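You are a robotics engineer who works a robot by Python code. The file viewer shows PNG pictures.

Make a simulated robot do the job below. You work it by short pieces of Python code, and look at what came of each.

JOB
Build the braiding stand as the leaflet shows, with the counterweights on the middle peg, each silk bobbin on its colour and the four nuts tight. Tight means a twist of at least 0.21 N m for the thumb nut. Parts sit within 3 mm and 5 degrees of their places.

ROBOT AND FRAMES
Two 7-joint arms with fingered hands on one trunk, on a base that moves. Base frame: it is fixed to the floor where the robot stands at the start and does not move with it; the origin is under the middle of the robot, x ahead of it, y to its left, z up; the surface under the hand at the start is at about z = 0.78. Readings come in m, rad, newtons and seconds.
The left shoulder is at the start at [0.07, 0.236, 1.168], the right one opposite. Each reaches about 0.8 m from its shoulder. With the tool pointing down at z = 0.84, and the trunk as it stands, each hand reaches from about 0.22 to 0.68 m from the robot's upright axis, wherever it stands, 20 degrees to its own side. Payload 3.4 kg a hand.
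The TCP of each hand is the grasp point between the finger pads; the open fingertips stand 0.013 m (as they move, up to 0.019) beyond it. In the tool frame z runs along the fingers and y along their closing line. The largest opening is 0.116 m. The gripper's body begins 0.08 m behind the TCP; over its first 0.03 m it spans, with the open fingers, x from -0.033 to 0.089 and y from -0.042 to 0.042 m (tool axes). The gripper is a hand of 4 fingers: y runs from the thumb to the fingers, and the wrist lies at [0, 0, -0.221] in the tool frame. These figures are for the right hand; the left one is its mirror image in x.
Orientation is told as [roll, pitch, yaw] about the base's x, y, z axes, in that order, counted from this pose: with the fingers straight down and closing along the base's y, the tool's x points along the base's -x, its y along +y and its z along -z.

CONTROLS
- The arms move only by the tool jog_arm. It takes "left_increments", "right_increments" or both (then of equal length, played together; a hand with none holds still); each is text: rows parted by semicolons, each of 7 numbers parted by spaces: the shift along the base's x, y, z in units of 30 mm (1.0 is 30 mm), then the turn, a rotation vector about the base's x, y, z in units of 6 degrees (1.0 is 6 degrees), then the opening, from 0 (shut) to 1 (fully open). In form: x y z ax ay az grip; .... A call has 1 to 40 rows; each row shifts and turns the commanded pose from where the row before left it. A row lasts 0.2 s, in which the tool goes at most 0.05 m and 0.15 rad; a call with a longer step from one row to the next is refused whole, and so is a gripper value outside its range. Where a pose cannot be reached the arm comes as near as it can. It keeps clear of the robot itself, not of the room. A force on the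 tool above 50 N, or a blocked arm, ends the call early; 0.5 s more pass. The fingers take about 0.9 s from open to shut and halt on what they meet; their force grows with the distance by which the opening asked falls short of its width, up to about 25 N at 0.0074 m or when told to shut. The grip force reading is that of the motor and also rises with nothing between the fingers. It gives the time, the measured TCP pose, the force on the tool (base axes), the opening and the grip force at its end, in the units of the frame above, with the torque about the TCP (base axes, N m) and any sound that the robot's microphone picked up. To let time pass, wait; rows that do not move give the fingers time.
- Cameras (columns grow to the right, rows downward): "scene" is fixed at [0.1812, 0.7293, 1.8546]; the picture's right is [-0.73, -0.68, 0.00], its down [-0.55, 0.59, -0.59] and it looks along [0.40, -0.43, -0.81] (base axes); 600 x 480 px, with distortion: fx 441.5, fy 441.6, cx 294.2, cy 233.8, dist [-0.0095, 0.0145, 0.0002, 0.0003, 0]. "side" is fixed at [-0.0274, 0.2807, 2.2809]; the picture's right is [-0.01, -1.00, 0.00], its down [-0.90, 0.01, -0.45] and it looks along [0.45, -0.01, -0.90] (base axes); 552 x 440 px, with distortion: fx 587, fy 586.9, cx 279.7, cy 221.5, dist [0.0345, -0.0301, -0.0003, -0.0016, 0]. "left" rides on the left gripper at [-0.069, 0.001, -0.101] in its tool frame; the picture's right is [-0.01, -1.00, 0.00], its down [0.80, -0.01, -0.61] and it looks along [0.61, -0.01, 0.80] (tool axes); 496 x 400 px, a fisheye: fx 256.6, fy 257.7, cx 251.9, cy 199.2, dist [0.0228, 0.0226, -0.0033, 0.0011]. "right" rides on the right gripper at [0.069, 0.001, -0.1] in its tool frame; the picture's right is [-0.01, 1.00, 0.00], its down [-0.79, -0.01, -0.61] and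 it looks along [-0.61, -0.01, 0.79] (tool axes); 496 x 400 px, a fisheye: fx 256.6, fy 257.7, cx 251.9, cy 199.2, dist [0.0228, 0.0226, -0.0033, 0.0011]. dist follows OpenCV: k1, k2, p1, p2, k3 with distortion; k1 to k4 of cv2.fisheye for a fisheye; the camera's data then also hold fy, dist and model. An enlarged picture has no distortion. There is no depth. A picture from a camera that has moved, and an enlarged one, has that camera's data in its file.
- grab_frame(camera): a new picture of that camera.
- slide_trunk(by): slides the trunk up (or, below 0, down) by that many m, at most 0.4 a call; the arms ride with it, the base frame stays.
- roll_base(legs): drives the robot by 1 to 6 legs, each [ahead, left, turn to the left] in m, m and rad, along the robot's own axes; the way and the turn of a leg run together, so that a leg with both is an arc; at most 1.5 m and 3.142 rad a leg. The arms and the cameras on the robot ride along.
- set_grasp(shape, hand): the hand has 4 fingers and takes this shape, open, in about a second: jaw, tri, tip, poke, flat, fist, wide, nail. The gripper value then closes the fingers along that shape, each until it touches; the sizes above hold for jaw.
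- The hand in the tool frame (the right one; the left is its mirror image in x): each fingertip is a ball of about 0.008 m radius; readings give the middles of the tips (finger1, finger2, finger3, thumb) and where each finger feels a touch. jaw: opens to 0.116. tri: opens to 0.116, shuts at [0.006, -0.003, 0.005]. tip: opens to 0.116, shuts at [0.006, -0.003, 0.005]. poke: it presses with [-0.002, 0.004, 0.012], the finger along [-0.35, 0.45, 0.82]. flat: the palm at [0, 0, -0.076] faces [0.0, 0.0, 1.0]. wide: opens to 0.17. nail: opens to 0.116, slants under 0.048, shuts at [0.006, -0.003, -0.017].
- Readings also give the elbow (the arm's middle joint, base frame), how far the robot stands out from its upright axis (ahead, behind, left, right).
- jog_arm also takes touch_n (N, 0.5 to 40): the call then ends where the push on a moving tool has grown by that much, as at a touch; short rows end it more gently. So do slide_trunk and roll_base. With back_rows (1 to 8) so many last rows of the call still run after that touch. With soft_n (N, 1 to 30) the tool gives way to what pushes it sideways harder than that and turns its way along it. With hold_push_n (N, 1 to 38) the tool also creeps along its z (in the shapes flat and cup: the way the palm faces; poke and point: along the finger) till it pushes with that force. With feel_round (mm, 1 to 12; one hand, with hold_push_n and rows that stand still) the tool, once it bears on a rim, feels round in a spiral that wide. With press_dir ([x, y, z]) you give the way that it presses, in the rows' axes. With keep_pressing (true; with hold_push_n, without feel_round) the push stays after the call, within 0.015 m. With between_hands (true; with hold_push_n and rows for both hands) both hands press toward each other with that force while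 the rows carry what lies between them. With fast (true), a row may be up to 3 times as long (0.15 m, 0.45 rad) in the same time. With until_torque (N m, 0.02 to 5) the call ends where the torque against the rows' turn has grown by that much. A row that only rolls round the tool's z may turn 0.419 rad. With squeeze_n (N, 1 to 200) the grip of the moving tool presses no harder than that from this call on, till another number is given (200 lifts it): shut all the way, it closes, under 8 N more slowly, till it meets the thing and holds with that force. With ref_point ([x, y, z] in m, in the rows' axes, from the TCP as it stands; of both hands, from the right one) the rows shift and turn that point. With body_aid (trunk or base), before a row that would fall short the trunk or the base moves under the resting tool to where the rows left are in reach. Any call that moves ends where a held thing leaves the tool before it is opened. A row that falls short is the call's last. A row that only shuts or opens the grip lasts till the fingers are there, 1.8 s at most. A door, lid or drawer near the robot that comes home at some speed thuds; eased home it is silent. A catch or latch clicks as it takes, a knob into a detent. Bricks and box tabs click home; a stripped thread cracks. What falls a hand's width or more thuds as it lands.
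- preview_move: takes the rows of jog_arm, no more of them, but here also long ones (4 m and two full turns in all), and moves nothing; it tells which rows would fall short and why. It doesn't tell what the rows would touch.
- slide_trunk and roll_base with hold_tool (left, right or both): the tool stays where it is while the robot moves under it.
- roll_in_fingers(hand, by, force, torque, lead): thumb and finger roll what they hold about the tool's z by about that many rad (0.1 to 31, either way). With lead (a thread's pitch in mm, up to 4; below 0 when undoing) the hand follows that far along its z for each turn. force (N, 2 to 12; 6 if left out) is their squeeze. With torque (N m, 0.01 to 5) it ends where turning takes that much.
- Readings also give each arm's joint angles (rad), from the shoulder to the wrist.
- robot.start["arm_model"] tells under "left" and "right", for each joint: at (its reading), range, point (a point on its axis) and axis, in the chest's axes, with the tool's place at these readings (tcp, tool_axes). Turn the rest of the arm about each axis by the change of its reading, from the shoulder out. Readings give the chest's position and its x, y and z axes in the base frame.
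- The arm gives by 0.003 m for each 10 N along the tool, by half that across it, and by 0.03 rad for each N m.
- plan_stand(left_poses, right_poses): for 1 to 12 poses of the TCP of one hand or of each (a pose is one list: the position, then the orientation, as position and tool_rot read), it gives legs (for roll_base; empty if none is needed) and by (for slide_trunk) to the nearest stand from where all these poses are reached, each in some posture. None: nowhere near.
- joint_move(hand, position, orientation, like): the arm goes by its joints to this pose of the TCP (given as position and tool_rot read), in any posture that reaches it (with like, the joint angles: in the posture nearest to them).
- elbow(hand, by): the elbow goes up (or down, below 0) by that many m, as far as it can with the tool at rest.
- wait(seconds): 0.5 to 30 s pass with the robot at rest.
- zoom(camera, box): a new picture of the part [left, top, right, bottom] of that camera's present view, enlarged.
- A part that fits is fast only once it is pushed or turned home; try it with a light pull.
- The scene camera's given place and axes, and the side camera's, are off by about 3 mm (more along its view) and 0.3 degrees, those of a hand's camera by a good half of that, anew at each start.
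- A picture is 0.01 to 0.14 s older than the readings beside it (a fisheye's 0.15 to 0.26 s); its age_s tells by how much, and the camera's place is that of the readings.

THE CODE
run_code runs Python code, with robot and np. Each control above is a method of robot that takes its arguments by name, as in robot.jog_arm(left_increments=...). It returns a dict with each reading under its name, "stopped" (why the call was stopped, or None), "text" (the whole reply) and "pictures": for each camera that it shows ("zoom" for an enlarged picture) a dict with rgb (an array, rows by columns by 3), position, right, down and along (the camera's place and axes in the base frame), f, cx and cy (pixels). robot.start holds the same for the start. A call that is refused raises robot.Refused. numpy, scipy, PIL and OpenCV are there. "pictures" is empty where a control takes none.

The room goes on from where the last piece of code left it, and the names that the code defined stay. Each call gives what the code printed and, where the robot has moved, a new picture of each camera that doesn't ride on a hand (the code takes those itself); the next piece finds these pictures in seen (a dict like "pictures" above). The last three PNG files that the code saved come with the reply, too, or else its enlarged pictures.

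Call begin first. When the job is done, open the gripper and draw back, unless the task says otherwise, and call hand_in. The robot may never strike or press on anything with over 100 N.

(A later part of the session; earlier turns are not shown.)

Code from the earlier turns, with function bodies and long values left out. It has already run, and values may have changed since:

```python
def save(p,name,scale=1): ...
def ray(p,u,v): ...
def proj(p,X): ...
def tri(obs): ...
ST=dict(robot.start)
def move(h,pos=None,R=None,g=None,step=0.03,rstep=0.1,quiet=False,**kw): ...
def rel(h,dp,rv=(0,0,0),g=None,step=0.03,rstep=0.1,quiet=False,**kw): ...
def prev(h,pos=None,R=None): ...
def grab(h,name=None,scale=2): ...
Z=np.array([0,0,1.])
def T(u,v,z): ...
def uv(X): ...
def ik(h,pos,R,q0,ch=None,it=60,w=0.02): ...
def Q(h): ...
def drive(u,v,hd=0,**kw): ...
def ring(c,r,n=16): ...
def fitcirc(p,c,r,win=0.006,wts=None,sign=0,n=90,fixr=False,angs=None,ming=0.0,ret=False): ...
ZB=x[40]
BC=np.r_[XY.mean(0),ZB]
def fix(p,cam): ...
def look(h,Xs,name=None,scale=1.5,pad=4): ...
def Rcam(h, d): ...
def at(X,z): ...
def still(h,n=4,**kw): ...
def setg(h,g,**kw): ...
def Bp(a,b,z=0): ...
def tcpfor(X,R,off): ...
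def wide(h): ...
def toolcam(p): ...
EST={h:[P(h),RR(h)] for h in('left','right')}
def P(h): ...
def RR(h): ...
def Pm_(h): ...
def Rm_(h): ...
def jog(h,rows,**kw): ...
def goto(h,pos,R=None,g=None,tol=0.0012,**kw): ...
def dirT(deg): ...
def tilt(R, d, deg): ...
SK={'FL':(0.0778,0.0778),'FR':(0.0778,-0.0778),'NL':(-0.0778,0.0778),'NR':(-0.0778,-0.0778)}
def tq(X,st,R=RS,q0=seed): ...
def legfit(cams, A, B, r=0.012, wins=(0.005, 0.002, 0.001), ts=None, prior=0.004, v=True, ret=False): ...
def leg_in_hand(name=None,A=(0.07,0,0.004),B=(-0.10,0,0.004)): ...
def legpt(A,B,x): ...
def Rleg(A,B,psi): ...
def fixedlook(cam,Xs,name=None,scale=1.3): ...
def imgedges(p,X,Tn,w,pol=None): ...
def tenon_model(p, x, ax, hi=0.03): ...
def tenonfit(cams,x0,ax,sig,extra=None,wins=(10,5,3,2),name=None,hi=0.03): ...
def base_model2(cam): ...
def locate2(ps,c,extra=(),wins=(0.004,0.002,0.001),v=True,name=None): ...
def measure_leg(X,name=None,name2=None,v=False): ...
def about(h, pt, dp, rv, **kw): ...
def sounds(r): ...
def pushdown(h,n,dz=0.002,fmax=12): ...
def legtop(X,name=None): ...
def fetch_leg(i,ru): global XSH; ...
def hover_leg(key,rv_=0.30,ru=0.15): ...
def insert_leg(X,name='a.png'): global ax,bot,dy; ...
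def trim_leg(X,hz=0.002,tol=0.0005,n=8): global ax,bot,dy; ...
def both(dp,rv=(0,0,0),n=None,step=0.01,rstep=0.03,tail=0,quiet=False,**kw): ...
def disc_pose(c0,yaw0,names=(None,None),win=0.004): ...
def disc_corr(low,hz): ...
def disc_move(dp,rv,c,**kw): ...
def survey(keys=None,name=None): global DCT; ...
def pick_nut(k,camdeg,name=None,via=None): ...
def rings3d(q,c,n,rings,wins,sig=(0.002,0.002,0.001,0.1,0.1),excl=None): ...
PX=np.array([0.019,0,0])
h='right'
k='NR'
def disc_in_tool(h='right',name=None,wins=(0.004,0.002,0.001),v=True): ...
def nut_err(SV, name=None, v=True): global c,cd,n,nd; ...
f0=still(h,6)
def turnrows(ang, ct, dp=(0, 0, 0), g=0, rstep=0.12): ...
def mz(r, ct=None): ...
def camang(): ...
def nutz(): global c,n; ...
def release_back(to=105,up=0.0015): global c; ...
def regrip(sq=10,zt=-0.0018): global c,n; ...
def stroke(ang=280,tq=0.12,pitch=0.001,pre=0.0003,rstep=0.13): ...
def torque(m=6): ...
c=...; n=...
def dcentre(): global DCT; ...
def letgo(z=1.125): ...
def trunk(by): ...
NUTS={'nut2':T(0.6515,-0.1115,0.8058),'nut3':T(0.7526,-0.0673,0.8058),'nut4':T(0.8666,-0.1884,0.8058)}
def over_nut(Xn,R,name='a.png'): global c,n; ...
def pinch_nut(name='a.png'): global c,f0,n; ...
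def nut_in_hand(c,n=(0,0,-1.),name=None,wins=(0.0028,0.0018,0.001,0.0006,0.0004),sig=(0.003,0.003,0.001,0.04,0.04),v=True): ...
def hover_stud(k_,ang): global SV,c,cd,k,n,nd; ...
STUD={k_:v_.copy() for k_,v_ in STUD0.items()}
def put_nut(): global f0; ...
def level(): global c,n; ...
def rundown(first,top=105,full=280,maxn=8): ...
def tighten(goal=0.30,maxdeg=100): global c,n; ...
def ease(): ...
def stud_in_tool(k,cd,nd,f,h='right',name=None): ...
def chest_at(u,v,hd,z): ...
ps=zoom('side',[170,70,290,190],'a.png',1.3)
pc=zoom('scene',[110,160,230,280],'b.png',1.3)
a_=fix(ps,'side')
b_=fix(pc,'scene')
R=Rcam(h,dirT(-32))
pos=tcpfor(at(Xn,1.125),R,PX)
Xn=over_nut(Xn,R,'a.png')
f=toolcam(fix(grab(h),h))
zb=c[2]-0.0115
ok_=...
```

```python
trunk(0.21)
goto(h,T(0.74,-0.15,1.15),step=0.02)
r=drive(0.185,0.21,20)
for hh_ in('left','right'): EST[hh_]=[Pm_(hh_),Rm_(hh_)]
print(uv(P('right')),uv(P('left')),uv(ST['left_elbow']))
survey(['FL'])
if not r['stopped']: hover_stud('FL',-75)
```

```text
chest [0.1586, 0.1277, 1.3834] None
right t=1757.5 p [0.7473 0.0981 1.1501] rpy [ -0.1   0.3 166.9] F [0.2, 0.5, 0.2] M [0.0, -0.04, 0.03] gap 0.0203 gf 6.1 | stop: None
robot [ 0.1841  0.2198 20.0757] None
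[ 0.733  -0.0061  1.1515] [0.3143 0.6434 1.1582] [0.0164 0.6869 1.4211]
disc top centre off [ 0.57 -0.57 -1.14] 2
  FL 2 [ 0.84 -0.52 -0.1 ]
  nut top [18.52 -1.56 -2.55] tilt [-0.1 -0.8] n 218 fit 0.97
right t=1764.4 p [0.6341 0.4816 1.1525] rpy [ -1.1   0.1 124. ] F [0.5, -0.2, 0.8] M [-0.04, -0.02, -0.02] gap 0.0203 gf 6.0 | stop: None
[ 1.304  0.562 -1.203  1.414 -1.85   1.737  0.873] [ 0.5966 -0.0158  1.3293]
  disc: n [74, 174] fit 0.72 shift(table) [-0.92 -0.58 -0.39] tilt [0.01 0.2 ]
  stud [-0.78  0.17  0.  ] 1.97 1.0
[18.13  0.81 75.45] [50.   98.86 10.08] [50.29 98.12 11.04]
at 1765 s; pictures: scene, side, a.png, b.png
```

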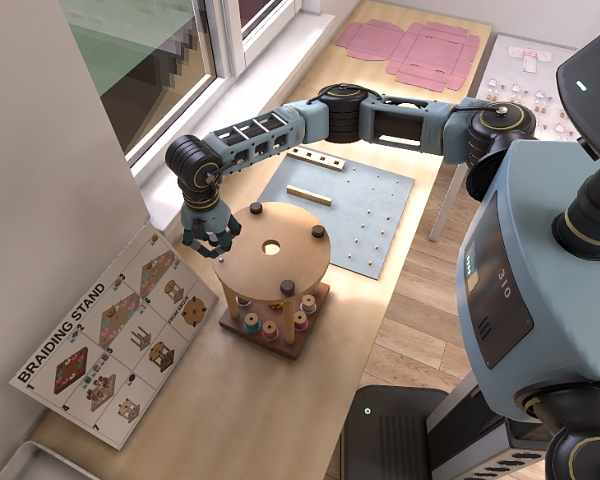

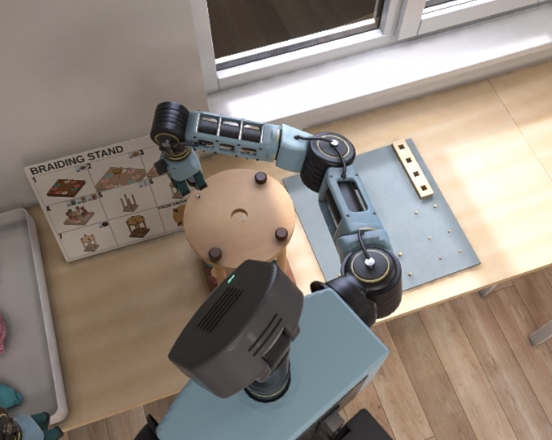

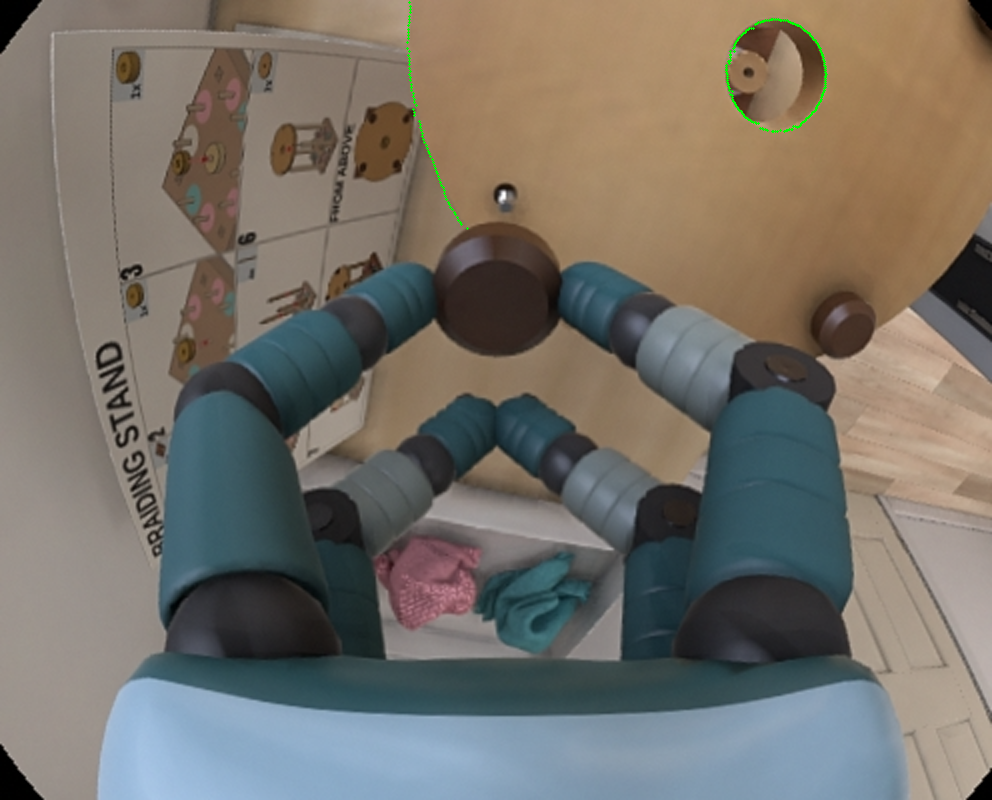

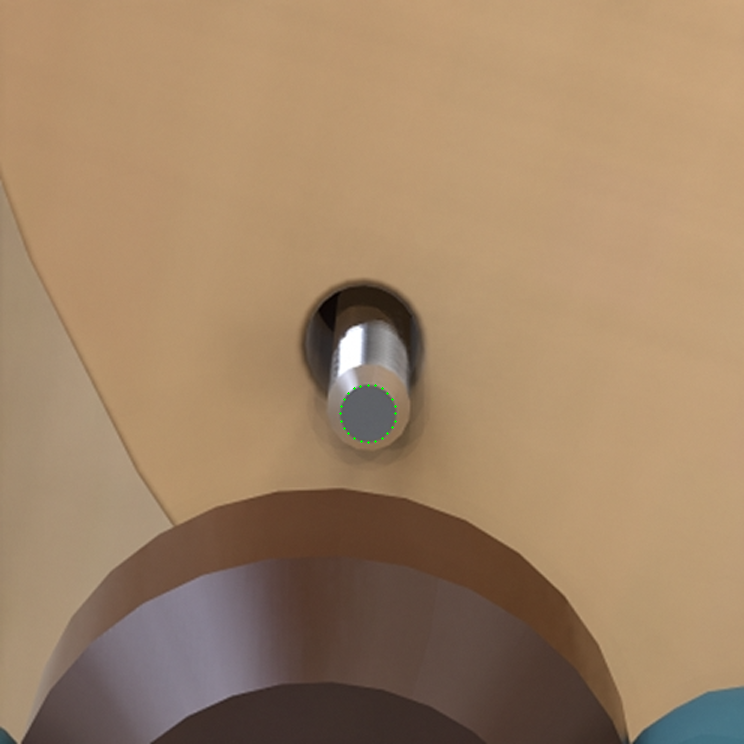

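```python
SV=np.array([0.0501,0.0986,0.010])
gap=put_nut()
nut_in_hand(c,n,'a.png');
```

```text
f0 [ 0.19 -0.08 -0.27]
  err lat(mm) [-0.9  -0.38] bottom over tip 62.13 over disc 72.48 nut tilt vs disc 0.4
  err lat(mm) [ 0.18 -0.41] bottom over tip 3.10 over disc 13.36 nut tilt vs disc 0.4
0 F [-0.22 -0.09  0.3 ] []  err lat(mm) [0.49 0.19] bottom over tip 1.60 over disc 11.87 nut tilt vs disc 0.4
1 F [-0.21 -0.09  0.08] []  err lat(mm) [0.17 0.12] bottom over tip 1.04 over disc 11.30 nut tilt vs disc 0.4
2 F [-0.19  0.11 -0.09] []  err lat(mm) [-0.23  0.09] bottom over tip -0.52 over disc 9.74 nut tilt vs disc 0.4
3 F [-0.11 -0.14  0.19] []  err lat(mm) [-0.27 -0.81] bottom over tip -2.29 over disc 7.87 nut tilt vs disc 0.3
4 F [-0.47 -0.26  0.17] []  err lat(mm) [-0.58 -0.75] bottom over tip -2.78 over disc 7.36 nut tilt vs disc 0.4
5 F [-0.5   0.11  0.04] []  err lat(mm) [-0.75 -0.4 ] bottom over tip -3.77 over disc 6.42 nut tilt vs disc 0.3
6 F [ 0.16 -0.2  -0.66] []  err lat(mm) [ 0.01 -0.22] bottom over tip -6.10 over disc 4.13 nut tilt vs disc 0.0
7 F [ 0.5  0.5 -1.6] []  err lat(mm) [-0.05 -0.17] bottom over tip -6.13 over disc 4.13 nut tilt vs disc 0.2
8 F [0.73 0.2  0.65] []  err lat(mm) [ 0.5  -0.07] bottom over tip -6.05 over disc 4.21 nut tilt vs disc 0.1
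9 F [0.98 0.37 1.01] []  err lat(mm) [ 0.54 -0.06] bottom over tip -5.95 over disc 4.25 nut tilt vs disc 0.2
10 F [ 0.67 -0.55  1.47] []  err lat(mm) [ 0.64 -0.19] bottom over tip -6.07 over disc 4.20 nut tilt vs disc 0.2
11 F [ 0.24 -0.46  3.59] []  err lat(mm) [ 0.54 -0.14] bottom over tip -6.06 over disc 4.21 nut tilt vs disc 0.2
  nut top [18.72 -1.7  -2.96] tilt [-0.1 -1.1] n 206 fit 0.96
at 1782 s; pictures: scene, side, a.png
```

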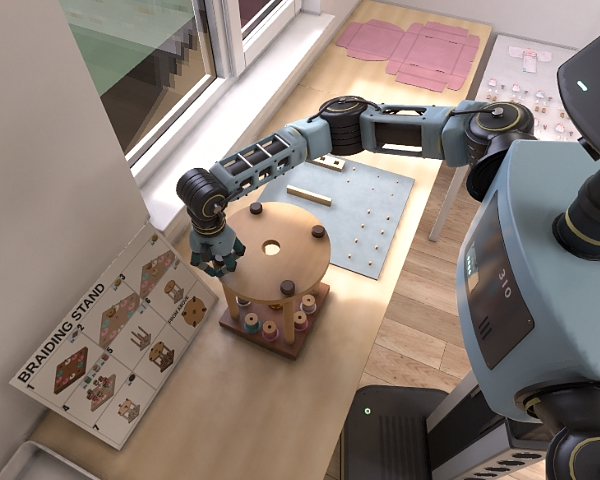

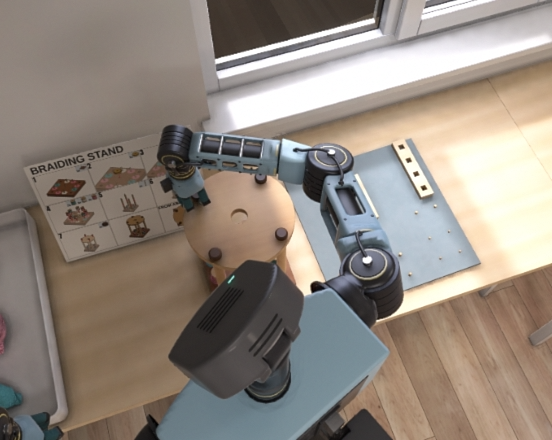

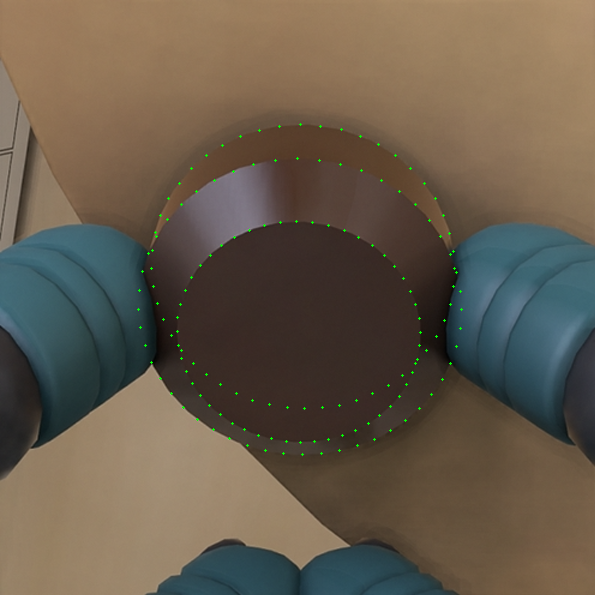

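```python
st=rundown(100,top=95,full=260)
nut_in_hand(c,n,'a.png');
```

```text
stroke 100 deg F [-0.73 -0.23  3.4 ] Mz -0.031 0.040 None [] nut [-1.1  0.4  8.2] [18.7 -1.2 -3.2] q7 2.461
  grip [18.9 -0.  -2.3] F [0.29 0.07 0.1 ] gf 11.8
  stroke 260 deg F [-0.51  0.75  0.21] Mz 0.028 0.024 None [] nut [-1.  -0.6  8.4] [18.8  0.1 -2. ] q7 2.299
  grip [18.9  0.3 -1. ] F [0.51 0.35 0.39] gf 11.9
  stroke 260 deg F [-0.34  0.43  1.37] Mz 0.033 0.007 None [] nut [ 0.5 -1.4  7.4] [18.9  0.  -0.9] q7 2.29
  grip [19.3 -0.7 -1.1] F [-0.18  0.09  0.41] gf 0.1
  stroke 260 deg F [-1.94  0.31  0.13] Mz 0.032 0.033 None [] nut [ 0.9 -0.7  5.3] [19.3 -0.6 -0.6] q7 2.285
  grip [19.3 -0.6 -1.7] F [-0.18  0.25  0.69] gf 11.9
  stroke 260 deg F [-0.78 -0.51  0.38] Mz 0.021 0.027 None [] nut [0.1 0.7 5.6] [19.3 -0.5 -1.5] q7 2.293
  grip [18.9 -0.6 -1.8] F [-0.02  0.06  0.5 ] gf 11.9
  stroke 260 deg F [-0.67 -0.72  0.13] Mz 0.050 0.013 None [] nut [-0.2  1.2  4.3] [18.7 -0.5 -1.1] q7 2.295
  grip [18.4 -0.4 -0.9] F [-0.26 -0.18  0.66] gf 12.1
  stroke 90 deg F [0.89 1.36 0.1 ] Mz 0.093 0.077 stopped in row 13 (right hand): the torque grew by the amount asked; the commanded pose is now the measured one [] nut [-0.  -0.6  4.7] [18.5 -0.2 -1.2] q7 -0.51
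turned before the last stroke 1400
  nut top [18.51 -0.17 -1.19] tilt [-0.3  0.5] n 203 fit 0.97
at 1918 s; pictures: scene, side, a.png
```

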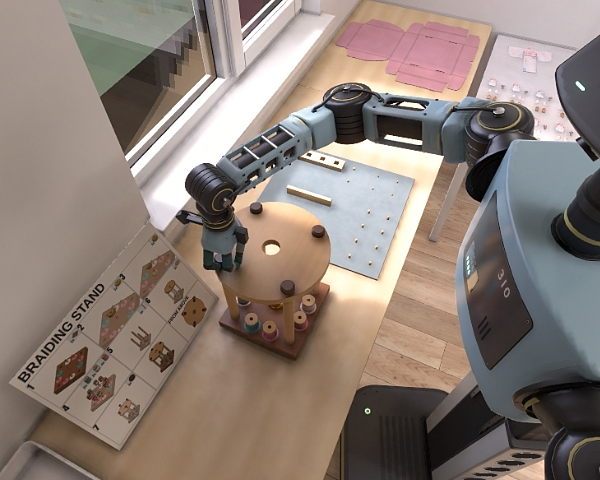

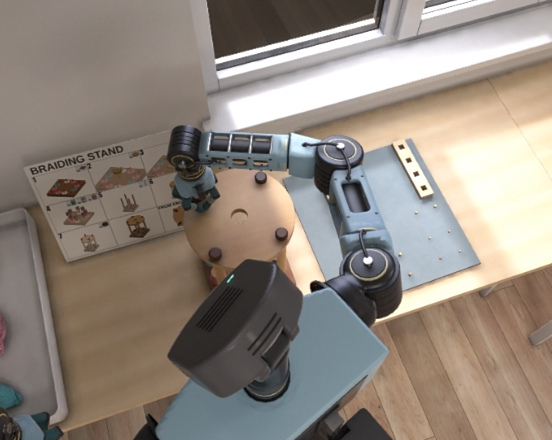

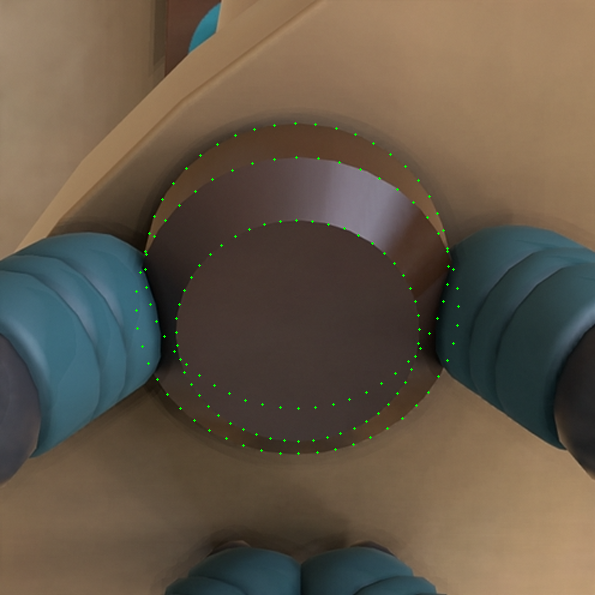

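```python
t=tighten(0.315); print(dcentre())
if t>0.28: ease(); print(dcentre())
nut_in_hand(c,n,'a.png');
```

```text
start Mz 0.095 [1.1 1.4 0.1] 25.1
10 Mz 0.211 F [ 0.19 -0.4   0.09] [18.6 -0.3 -1.4] [] q7 -0.347
16 Mz 0.195 F [ 0.48  0.54 -0.07] [18.5 -0.5 -1.3] [] q7 -0.241
22 Mz 0.217 F [-0.54 -1.32  0.06] [18.4 -0.3 -1.4] [] q7 -0.141
28 Mz 0.256 F [ 0.2  -0.15 -0.01] [18.6 -0.5 -1.3] [] q7 -0.037
31 Mz 0.289 F [ 0.21 -1.06  0.78] [18.6 -0.5 -1.4] [] q7 0.014
34 Mz 0.250 F [ 0.95 -1.03  1.46] [18.4 -0.5 -1.4] [] q7 0.068
37 Mz 0.277 F [ 1.12 -1.71 -0.06] [18.3 -0.6 -1.2] [] q7 0.117
40 Mz 0.276 F [-1.52 -0.64 -0.05] [18.5 -0.6 -1.1] [] q7 0.168
43 Mz 0.304 F [ 1.27 -0.61  1.29] [18.5 -0.7 -1.3] [] q7 0.215
46 Mz 0.291 F [-0.26  0.57 -0.02] [18.4 -0.7 -1.1] [] q7 0.267
49 Mz 0.308 F [ 0.45 -0.59 -0.03] [18.9 -0.7 -1.1] [] q7 0.316
(array([ 0.42, -0.43, -1.27]), 2)
  back 1.2 Mz 0.252 F [ 0.83  0.68 -0.18]
  back 2.4 Mz 0.183 F [0.92 1.17 0.02]
  back 3.5999999999999996 Mz 0.119 F [ 0.64  0.95 -0.15]
  back 4.8 Mz 0.082 F [-0.6   0.64 -0.34]
  back 6.0 Mz 0.029 F [-0.98  2.3  -0.03]
(array([ 0.43, -0.66, -1.24]), 2)
  nut top [18.97 -0.72 -1.04] tilt [-0.2  0.4] n 203 fit 0.97
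at 2003 s; pictures: scene, side, a.png
```

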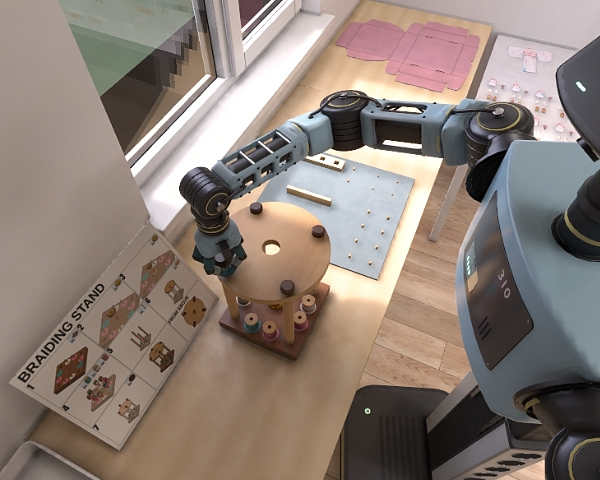

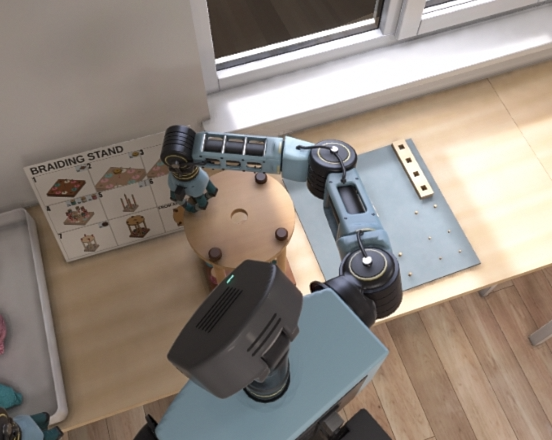

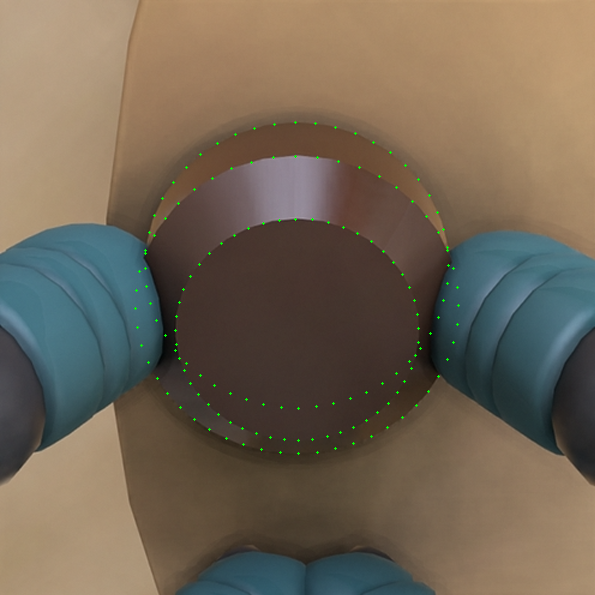

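```python
letgo()
for k_,ang in [('FR',15),('NR',15),('NL',15)]:
    R=Rcam(h,dirT(ang)); q=Q(h)
    q,e_,el=ik(h,tcpfor(at(STUD[k_],1.082),R,PX),R,q); print(k_,np.round(q,2),round(e_,4),np.round(uv(el),3))
def recheck(k_,ang,goal=0.30):
    global k,c,n,f0
    k=k_; R=Rcam(h,dirT(ang)); Xn=at(STUD[k],STUD[k][2]+0.0048)
    goto(h,tcpfor(at(Xn,1.125),R,PX),R,step=0.02); goto(h,tcpfor(at(Xn,1.106),R,PX),R,step=0.01); f0=still(h,5)
    c=RR(h).T@(Xn-P(h)); n=RR(h).T@Z; c,n=nut_in_hand(c,n)
    d=c-np.array([0.019,-0.0003,0.003]); r=rel(h,RR(h)@d,step=0.005,quiet=True,touch_n=4); still(h,2); c=c-d
    if r['stopped']: print(r['stopped']); return
    c,n=nut_in_hand(c,n); d=c-np.array([0.019,-0.0003,-0.0008]); rel(h,RR(h)@d,step=0.003,quiet=True); still(h,2); c=c-d
    regrip(12,-0.0012); setg(h,0,squeeze_n=25); still(h,4); t,F,sd=torque(5); print(k,'start Mz %.3f'%t,np.round(F,2),ST['right_grip_force']); tot=0
    while tot<30:
        a=1.5; dp=np.clip((F-f0)*0.00012,-0.0004,0.0004)
        r=jog(h,turnrows(np.radians(a),c-n*0.008,dp,rstep=0.035)); tot+=a; s1=sounds(r)
        t,F,sd=torque(4)
        if t>goal-0.015: t2,F,sd=torque(6); t=0.4*t+0.6*t2
        print(' ',tot,'Mz %.3f'%t,'F',np.round(F,2),s1)
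        if t>goal-0.01 or np.linalg.norm(F[:2])>6 or r['stopped']: break
    ease(); nut_in_hand(c,n,'a.png'); letgo()
recheck('FR',15)
```

```text
right t=2006.2 p [0.6261 0.471  1.126 ] rpy [  0.2  -0.2 160.9] F [0.3, -0.1, 0.6] M [-0.02, 0.01, -0.01] gap 0.0427 gf 0.0 | stop: None
FR [ 1.16  1.12 -1.3   1.71 -1.76  1.49 -0.9 ] 0.0001 [ 0.536 -0.155  1.333]
NR [ 1.03  1.41 -1.33  2.36 -1.84  1.43 -0.52] 0.0002 [ 0.48  -0.21   1.354]
NL [ 1.15  0.78 -1.4   2.08 -1.89  1.6  -0.22] 0.0001 [ 0.574 -0.077  1.302]
right t=2008.8 p [0.6774 0.3063 1.1259] rpy [  -0.2   -0.1 -145.9] F [0.2, 0.7, -0.9] M [0.03, 0.01, 0.02] gap 0.0427 gf 0.1 | stop: None
right t=2009.6 p [0.6766 0.305  1.1064] rpy [  -0.1   -0.1 -146.1] F [-0.3, 0.3, 0.3] M [0.05, 0.03, 0.0] gap 0.0427 gf 0.1 | stop: None
  nut top [18.55  0.18 24.19] tilt [-0.  0.] n 226 fit 0.96
  nut top [19.   -0.8   2.44] tilt [ 0.1 -0.1] n 229 fit 1.00
  grip [18.6 -0.4 -1.1] F [-0.53  0.38  0.18] gf 11.3
FR start Mz -0.047 [-1.08  0.73 -0.03] 25.0
  1.5 Mz 0.027 F [ 0.47 -1.11 -0.05] []
  3.0 Mz 0.069 F [ 1.17 -1.9  -0.05] []
  4.5 Mz 0.092 F [ 2.53 -0.17  0.07] []
  6.0 Mz 0.159 F [2.87 0.48 0.  ] []
  7.5 Mz 0.167 F [ 1.7  -0.58 -0.15] []
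  9.0 Mz 0.230 F [-0.42  0.07  0.08] []
  10.5 Mz 0.253 F [-1.74 -0.55  0.12] []
  12.0 Mz 0.261 F [ 0.24 -1.01  0.03] []
  13.5 Mz 0.284 F [ 0.86 -1.3  -0.03] []
  15.0 Mz 0.270 F [-0.58 -0.47 -0.05] []
  16.5 Mz 0.278 F [ 0.61 -1.07  0.01] []
  18.0 Mz 0.321 F [2.13 0.12 0.04] []
  back 1.2 Mz 0.189 F [ 0.52 -0.62 -0.05]
  back 2.4 Mz 0.052 F [-0.04 -0.99 -0.16]
  nut top [17.92 -0.46 -1.5 ] tilt [ 0.1 -0.1] n 198 fit 0.97
right t=2100.3 p [0.6746 0.3112 1.1255] rpy [  -0.1    0.3 -161.6] F [0.5, 0.4, 0.3] M [-0.01, -0.01, 0.0] gap 0.044 gf 0.1 | stop: None
at 2100 s; pictures: scene, side, a.png
```

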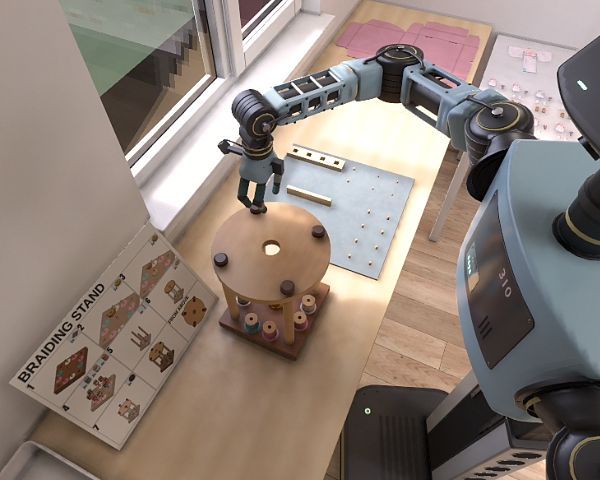

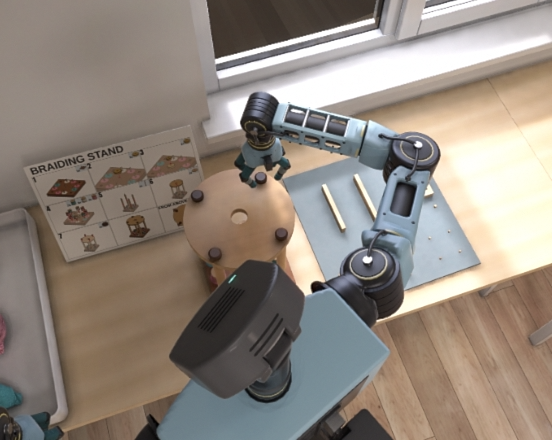

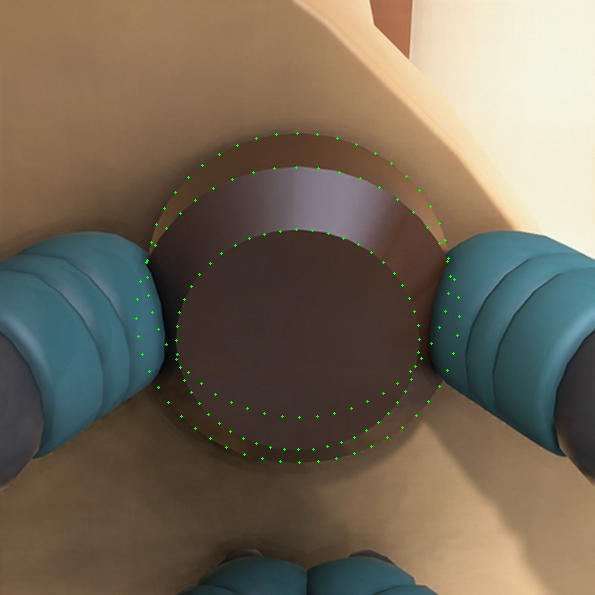

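```python
recheck('NR',15)
print(dcentre())
recheck('NL',15)
```

```text
right t=2102.5 p [0.5289 0.2578 1.1252] rpy [   0.3    0.1 -146. ] F [-0.8, 0.2, 0.8] M [-0.02, -0.02, 0.02] gap 0.044 gf 0.2 | stop: None
right t=2103.4 p [0.5302 0.2572 1.105 ] rpy [   0.3    0.1 -146.2] F [0.9, 0.5, 0.2] M [0.06, -0.03, 0.02] gap 0.044 gf 0.1 | stop: None
  nut top [17.32 -2.24 22.68] tilt [0.2 0.3] n 239 fit 0.97
  nut top [19.32 -0.05  3.4 ] tilt [0.1 0.4] n 240 fit 0.97
  grip [18.7 -0.2 -0.8] F [ 0.18 -0.26  0.08] gf 12.8
NR start Mz -0.041 [-0.39 -0.71  0.17] 25.1
  1.5 Mz 0.054 F [ 2.56 -0.02 -0.13] []
  3.0 Mz 0.098 F [ 1.87 -0.94  0.12] []
  4.5 Mz 0.147 F [ 1.49 -0.81  0.01] []
  6.0 Mz 0.208 F [ 1.02 -1.47  0.02] []
  7.5 Mz 0.254 F [ 1.4  -1.46  0.01] []
  9.0 Mz 0.271 F [ 0.1  -0.03  0.1 ] []
  10.5 Mz 0.264 F [ 1.25  0.63 -0.  ] []
  12.0 Mz 0.281 F [ 1.06 -0.63 -0.01] []
  13.5 Mz 0.272 F [-0.34  0.01 -0.02] []
  15.0 Mz 0.267 F [ 1.   -0.31 -0.01] []
  16.5 Mz 0.291 F [-0.18  0.21  0.13] []
  back 1.2 Mz 0.210 F [1.41 0.77 0.07]
  back 2.4 Mz 0.141 F [-0.96  0.43 -2.57]
  back 3.5999999999999996 Mz 0.127 F [-1.46 -1.   -0.24]
  back 4.8 Mz 0.010 F [-0.66  0.58 -1.56]
  nut top [18.53 -0.62 -0.59] tilt [-0.3  0.2] n 208 fit 0.96
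right t=2184.7 p [0.5268 0.2619 1.1235] rpy [   0.2   -0.3 -157.6] F [-0.5, -0.1, 1.1] M [0.0, 0.01, -0.02] gap 0.0433 gf 0.1 | stop: None
(array([ 0.44, -0.36, -1.3 ]), 2)
right t=2188.0 p [0.4821 0.4073 1.1251] rpy [  -0.1   -0.1 -146. ] F [1.0, -0.1, 0.3] M [-0.02, 0.01, 0.03] gap 0.0433 gf 0.1 | stop: None
right t=2188.9 p [0.4833 0.4069 1.1048] rpy [  -0.1   -0.1 -146. ] F [-0.2, -0.3, 0.3] M [0.05, -0.01, 0.0] gap 0.0433 gf 0.1 | stop: None
  nut top [17.6  -2.93 22.95] tilt [ 0. -0.] n 234 fit 0.97
  nut top [19.26 -0.8   2.42] tilt [-0.1 -0.1] n 232 fit 0.94
  grip [18.7  0.  -2. ] F [-0.04  0.25  0.17] gf 12.2
NL start Mz -0.044 [-0.95  0.89 -0.14] 24.6
  1.5 Mz 0.040 F [ 1.01  0.29 -1.74] []
  3.0 Mz 0.115 F [ 1.89  1.11 -0.68] []
  4.5 Mz 0.149 F [ 0.29  0.38 -1.42] []
  6.0 Mz 0.203 F [ 1.11 -0.49 -2.33] []
  7.5 Mz 0.275 F [ 0.01 -0.27 -1.04] []
  9.0 Mz 0.300 F [-0.47  0.22 -0.55] []
  back 1.2 Mz 0.204 F [-0.72 -0.32 -0.57]
  back 2.4 Mz 0.188 F [-1.33 -0.6   0.05]
  back 3.5999999999999996 Mz 0.103 F [-2.71 -0.12  0.02]
  back 4.8 Mz 0.038 F [-2.54 -1.04 -0.14]
  nut top [18.83 -0.22 -1.86] tilt [ 0.1 -0.2] n 204 fit 0.95
right t=2246.0 p [0.4824 0.409  1.1241] rpy [  -0.2    0.1 -150.3] F [0.1, 0.4, -0.2] M [0.03, 0.01, 0.0] gap 0.0432 gf 0.0 | stop: None
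at 2246 s; pictures: scene, side, a.png
```

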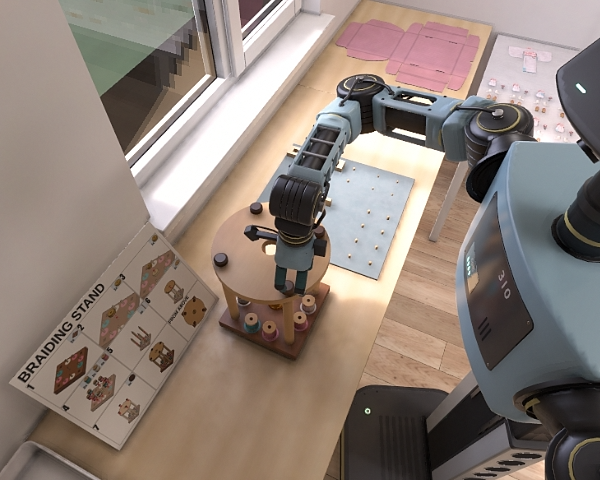

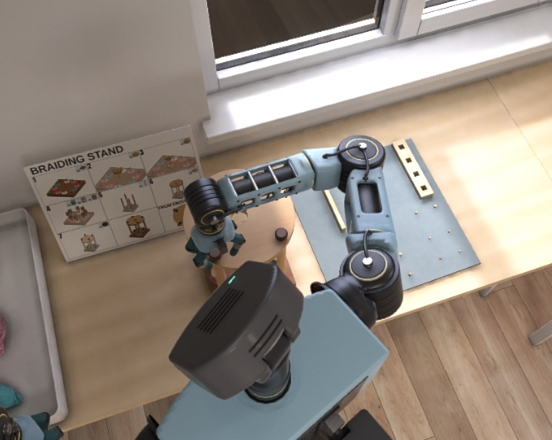

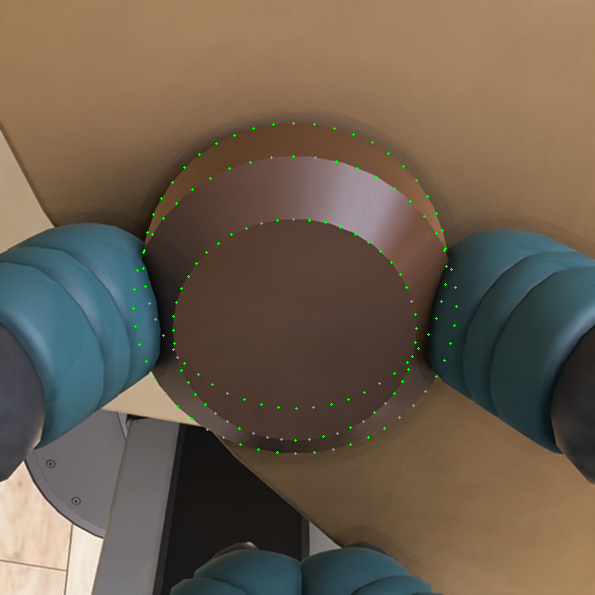

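```python
move(h,at(P(h),1.17),step=0.02,quiet=True)
goto(h,T(0.62,-0.12,1.17),Rcam(h,dirT(20)),step=0.02)
r=drive(0.10,0.15,0)
for hh_ in('left','right'): EST[hh_]=[Pm_(hh_),Rm_(hh_)]
print(uv(P('right')),uv(P('left')))
print('disc centre off',dcentre())
for k_ in ['FL','FR','NL','NR']:
    Xt=at(STUD[k_],STUD[k_][2]+0.005); ob=[]
    for cam in('side','scene'):
        p=fixedlook(cam,ring(Xt,0.028)); o=fitcirc(p,Xt,0.011,0.0015)
        if o: ob.append((p,*proj(p,o[0])[0])); print('   ',cam,round(o[1]*1000,2),round(o[2],2),end='')
    X,rs=tri(ob); print('\n',k_,'nut top off (mm; z over disc top)',np.round((uv(X)-uv(at(Bp(*SK[k_]),ZB+0.2575)))*1000,2),np.round(rs*1000,2))
pts=np.vstack([ring(at(BC,0.785),0.165),ring(at(BC,1.09),0.14)])
a_=fixedlook('scene',pts,'a.png',1.7); b_=fixedlook('side',pts,'b.png',1.7)
```

```text
right t=2251.8 p [0.6277 0.0886 1.1686] rpy [   0.     0.2 -140.8] F [0.6, 0.0, 1.4] M [0.0, 0.02, 0.01] gap 0.0432 gf 0.1 | stop: None
robot [0.0981 0.1448 0.1941] None
[ 0.3936 -0.3185  1.1697] [0.3671 0.5034 1.1579]
disc centre off (array([ 0.45, -0.27, -1.27]), 2)
    side 10.94 0.87    scene 10.95 1.0
 FL nut top off (mm; z over disc top) [ 1.26 -0.51 15.08] [0.01 0.01]
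    side 10.96 0.99    scene 11.12 0.79
 FR nut top off (mm; z over disc top) [-0.36 -0.68 15.35] [0.15 0.15]
    side 10.95 0.99    scene 11.76 0.56
 NL nut top off (mm; z over disc top) [ 0.77  0.89 16.49] [0.25 0.25]
    side 10.96 1.0    scene 11.28 0.72
 NR nut top off (mm; z over disc top) [-0.51  0.85 15.82] [0.14 0.14]
at 2254 s; pictures: scene, side, a.png, b.png
```

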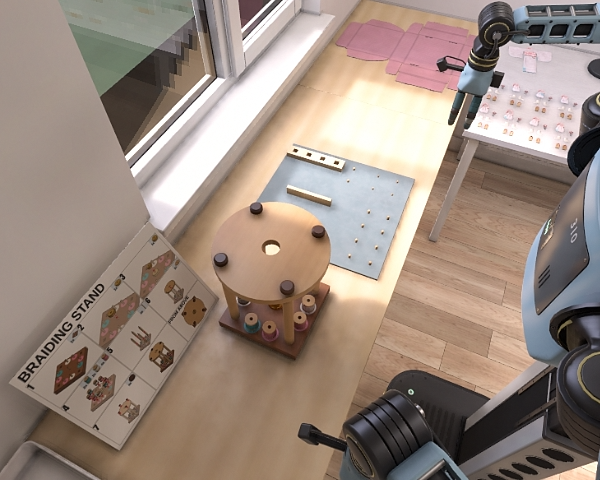

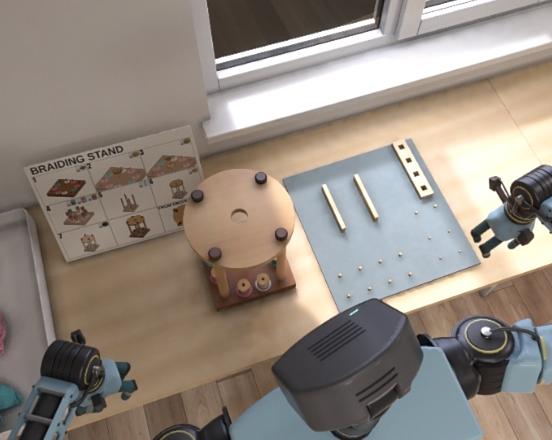

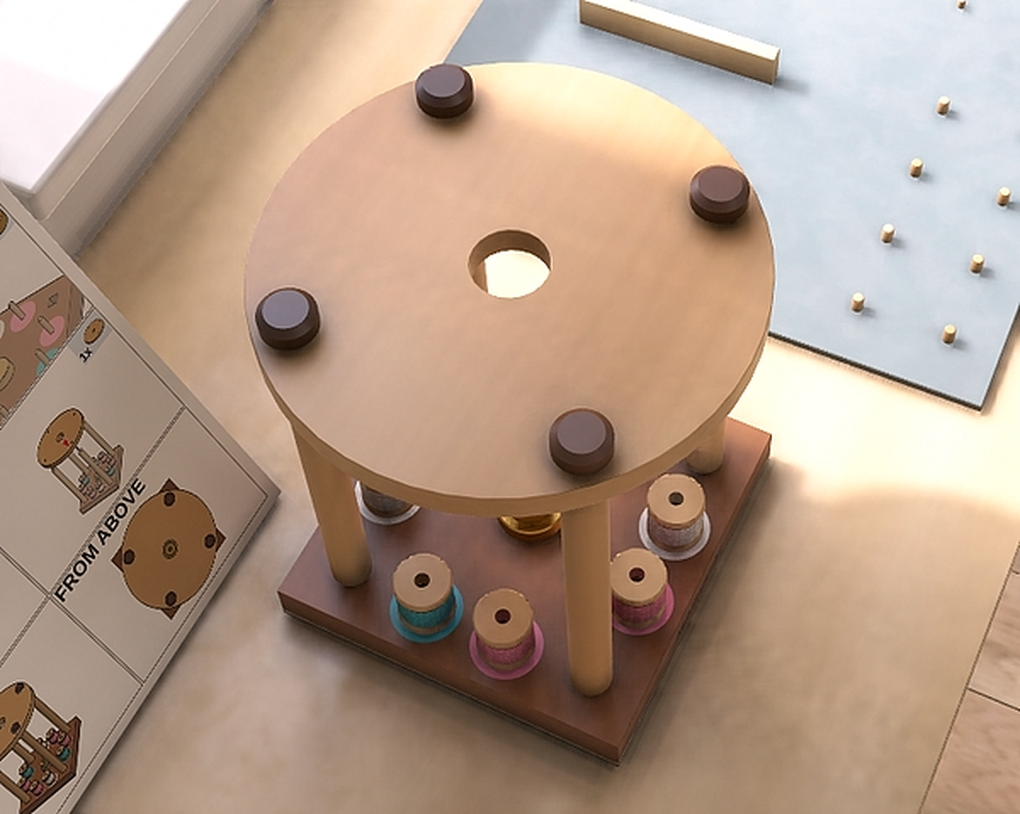

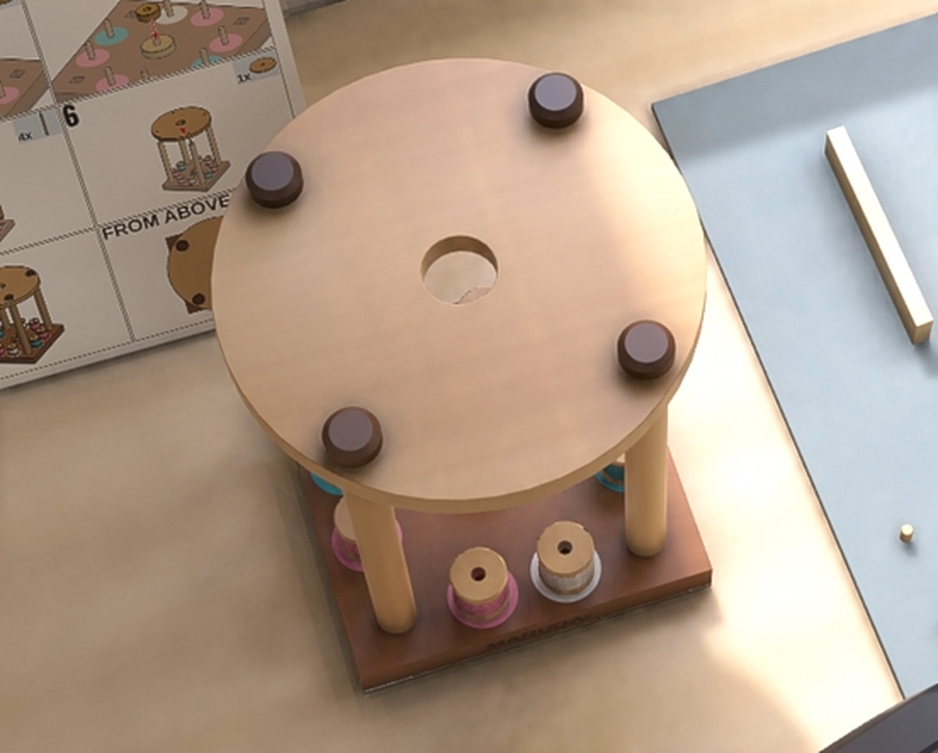

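```python
setg('left',1.0); setg('right',1.0,squeeze_n=200)
# look in under the disc from the right, well clear of the stand
R=Rcam(h,dirT(-120)); 
R=tilt(R,dirT(-120),20)
pos=T(0.52,-0.17,0.99)
r=prev(h,pos,R)
a_=fixedlook('scene',np.array([T(0.98,0.19,1.05),T(0.98,0.62,1.05),T(0.85,0.19,0.79),T(0.85,0.62,0.79),T(0.9,0.66,0.9)]),'a.png',1.7)
grab('left','b.png',1.5);
```

```text
every row is in reach
right fingertips at the last pose, as now bent (base frame): [[0.48, 0.005, 0.979], [0.487, 0.04, 0.992], [0.617, 0.015, 0.992], [0.61, -0.02, 0.979]]
at 2257 s; pictures: scene, side, a.png, b.png
```

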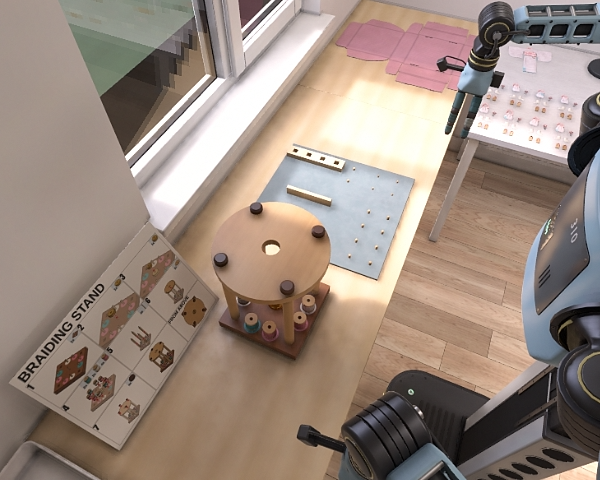

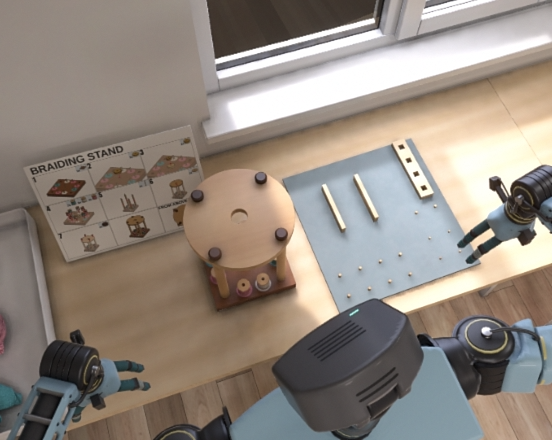

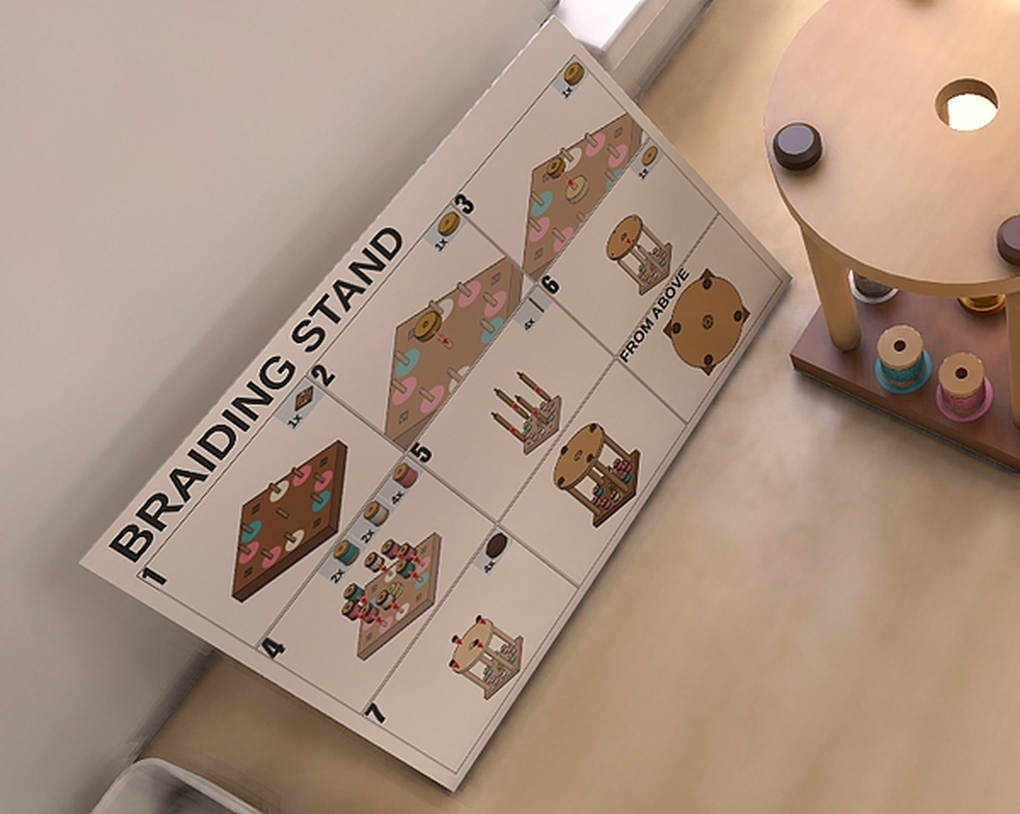

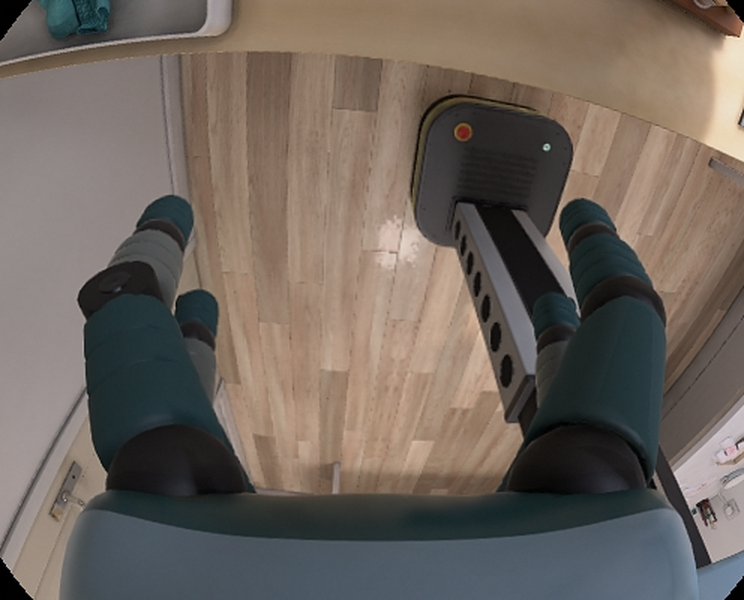

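```python
p0,R0=P(h),RR(h)
Rv=Rcam(h,dirT(-120))
goto(h,T(0.52,-0.17,1.17),Rv,step=0.025)
goto(h,T(0.52,-0.17,1.0),Rv,step=0.025)
grab(h,'a.png',1.5)
look(h,np.vstack([ring(at(BC,0.80),0.15),ring(at(BC,0.87),0.12)]),'b.png',2)
goto(h,T(0.52,-0.17,1.17),Rv,step=0.025)
goto(h,p0,R0,step=0.025)
```

```text
right t=2268.4 p [0.5481 0.01   1.1682] rpy [  -0.4    0.2 -120. ] F [0.2, -0.7, 0.1] M [0.01, 0.01, 0.0] gap 0.1159 gf 0.0 | stop: None
right t=2270.3 p [0.5484 0.0099 1.0003] rpy [  -0.1    0.3 -120.1] F [0.1, 1.0, 0.7] M [-0.01, -0.01, 0.04] gap 0.1159 gf 0.0 | stop: None
Traceback (most recent call last):
  File "code148", line 6, in <module>
    look(h,np.vstack([ring(at(BC,0.80),0.15),ring(at(BC,0.87),0.12)]),'b.png',2)
    ~~~~^^^^^^^^^^^^^^^^^^^^^^^^^^^^^^^^^^^^^^^^^^^^^^^^^^^^^^^^^^^^^^^^^^^^^^^^
  File "code23", line 10, in look
    z=fix(zoom(h,boxat(p,Xs,pad),name,scale),h); z['full']=p
          ~~~~^^^^^^^^^^^^^^^^^^^^^^^^^^^^^^
  File "code2", line 3, in zoom
    r=robot.zoom(camera=cam,box=[float(b) for b in box]); p=r['pictures']['zoom']
Refused: -46.39338477340323 is not a number from 0 to 400
at 2270 s; pictures: scene, side, a.png
```

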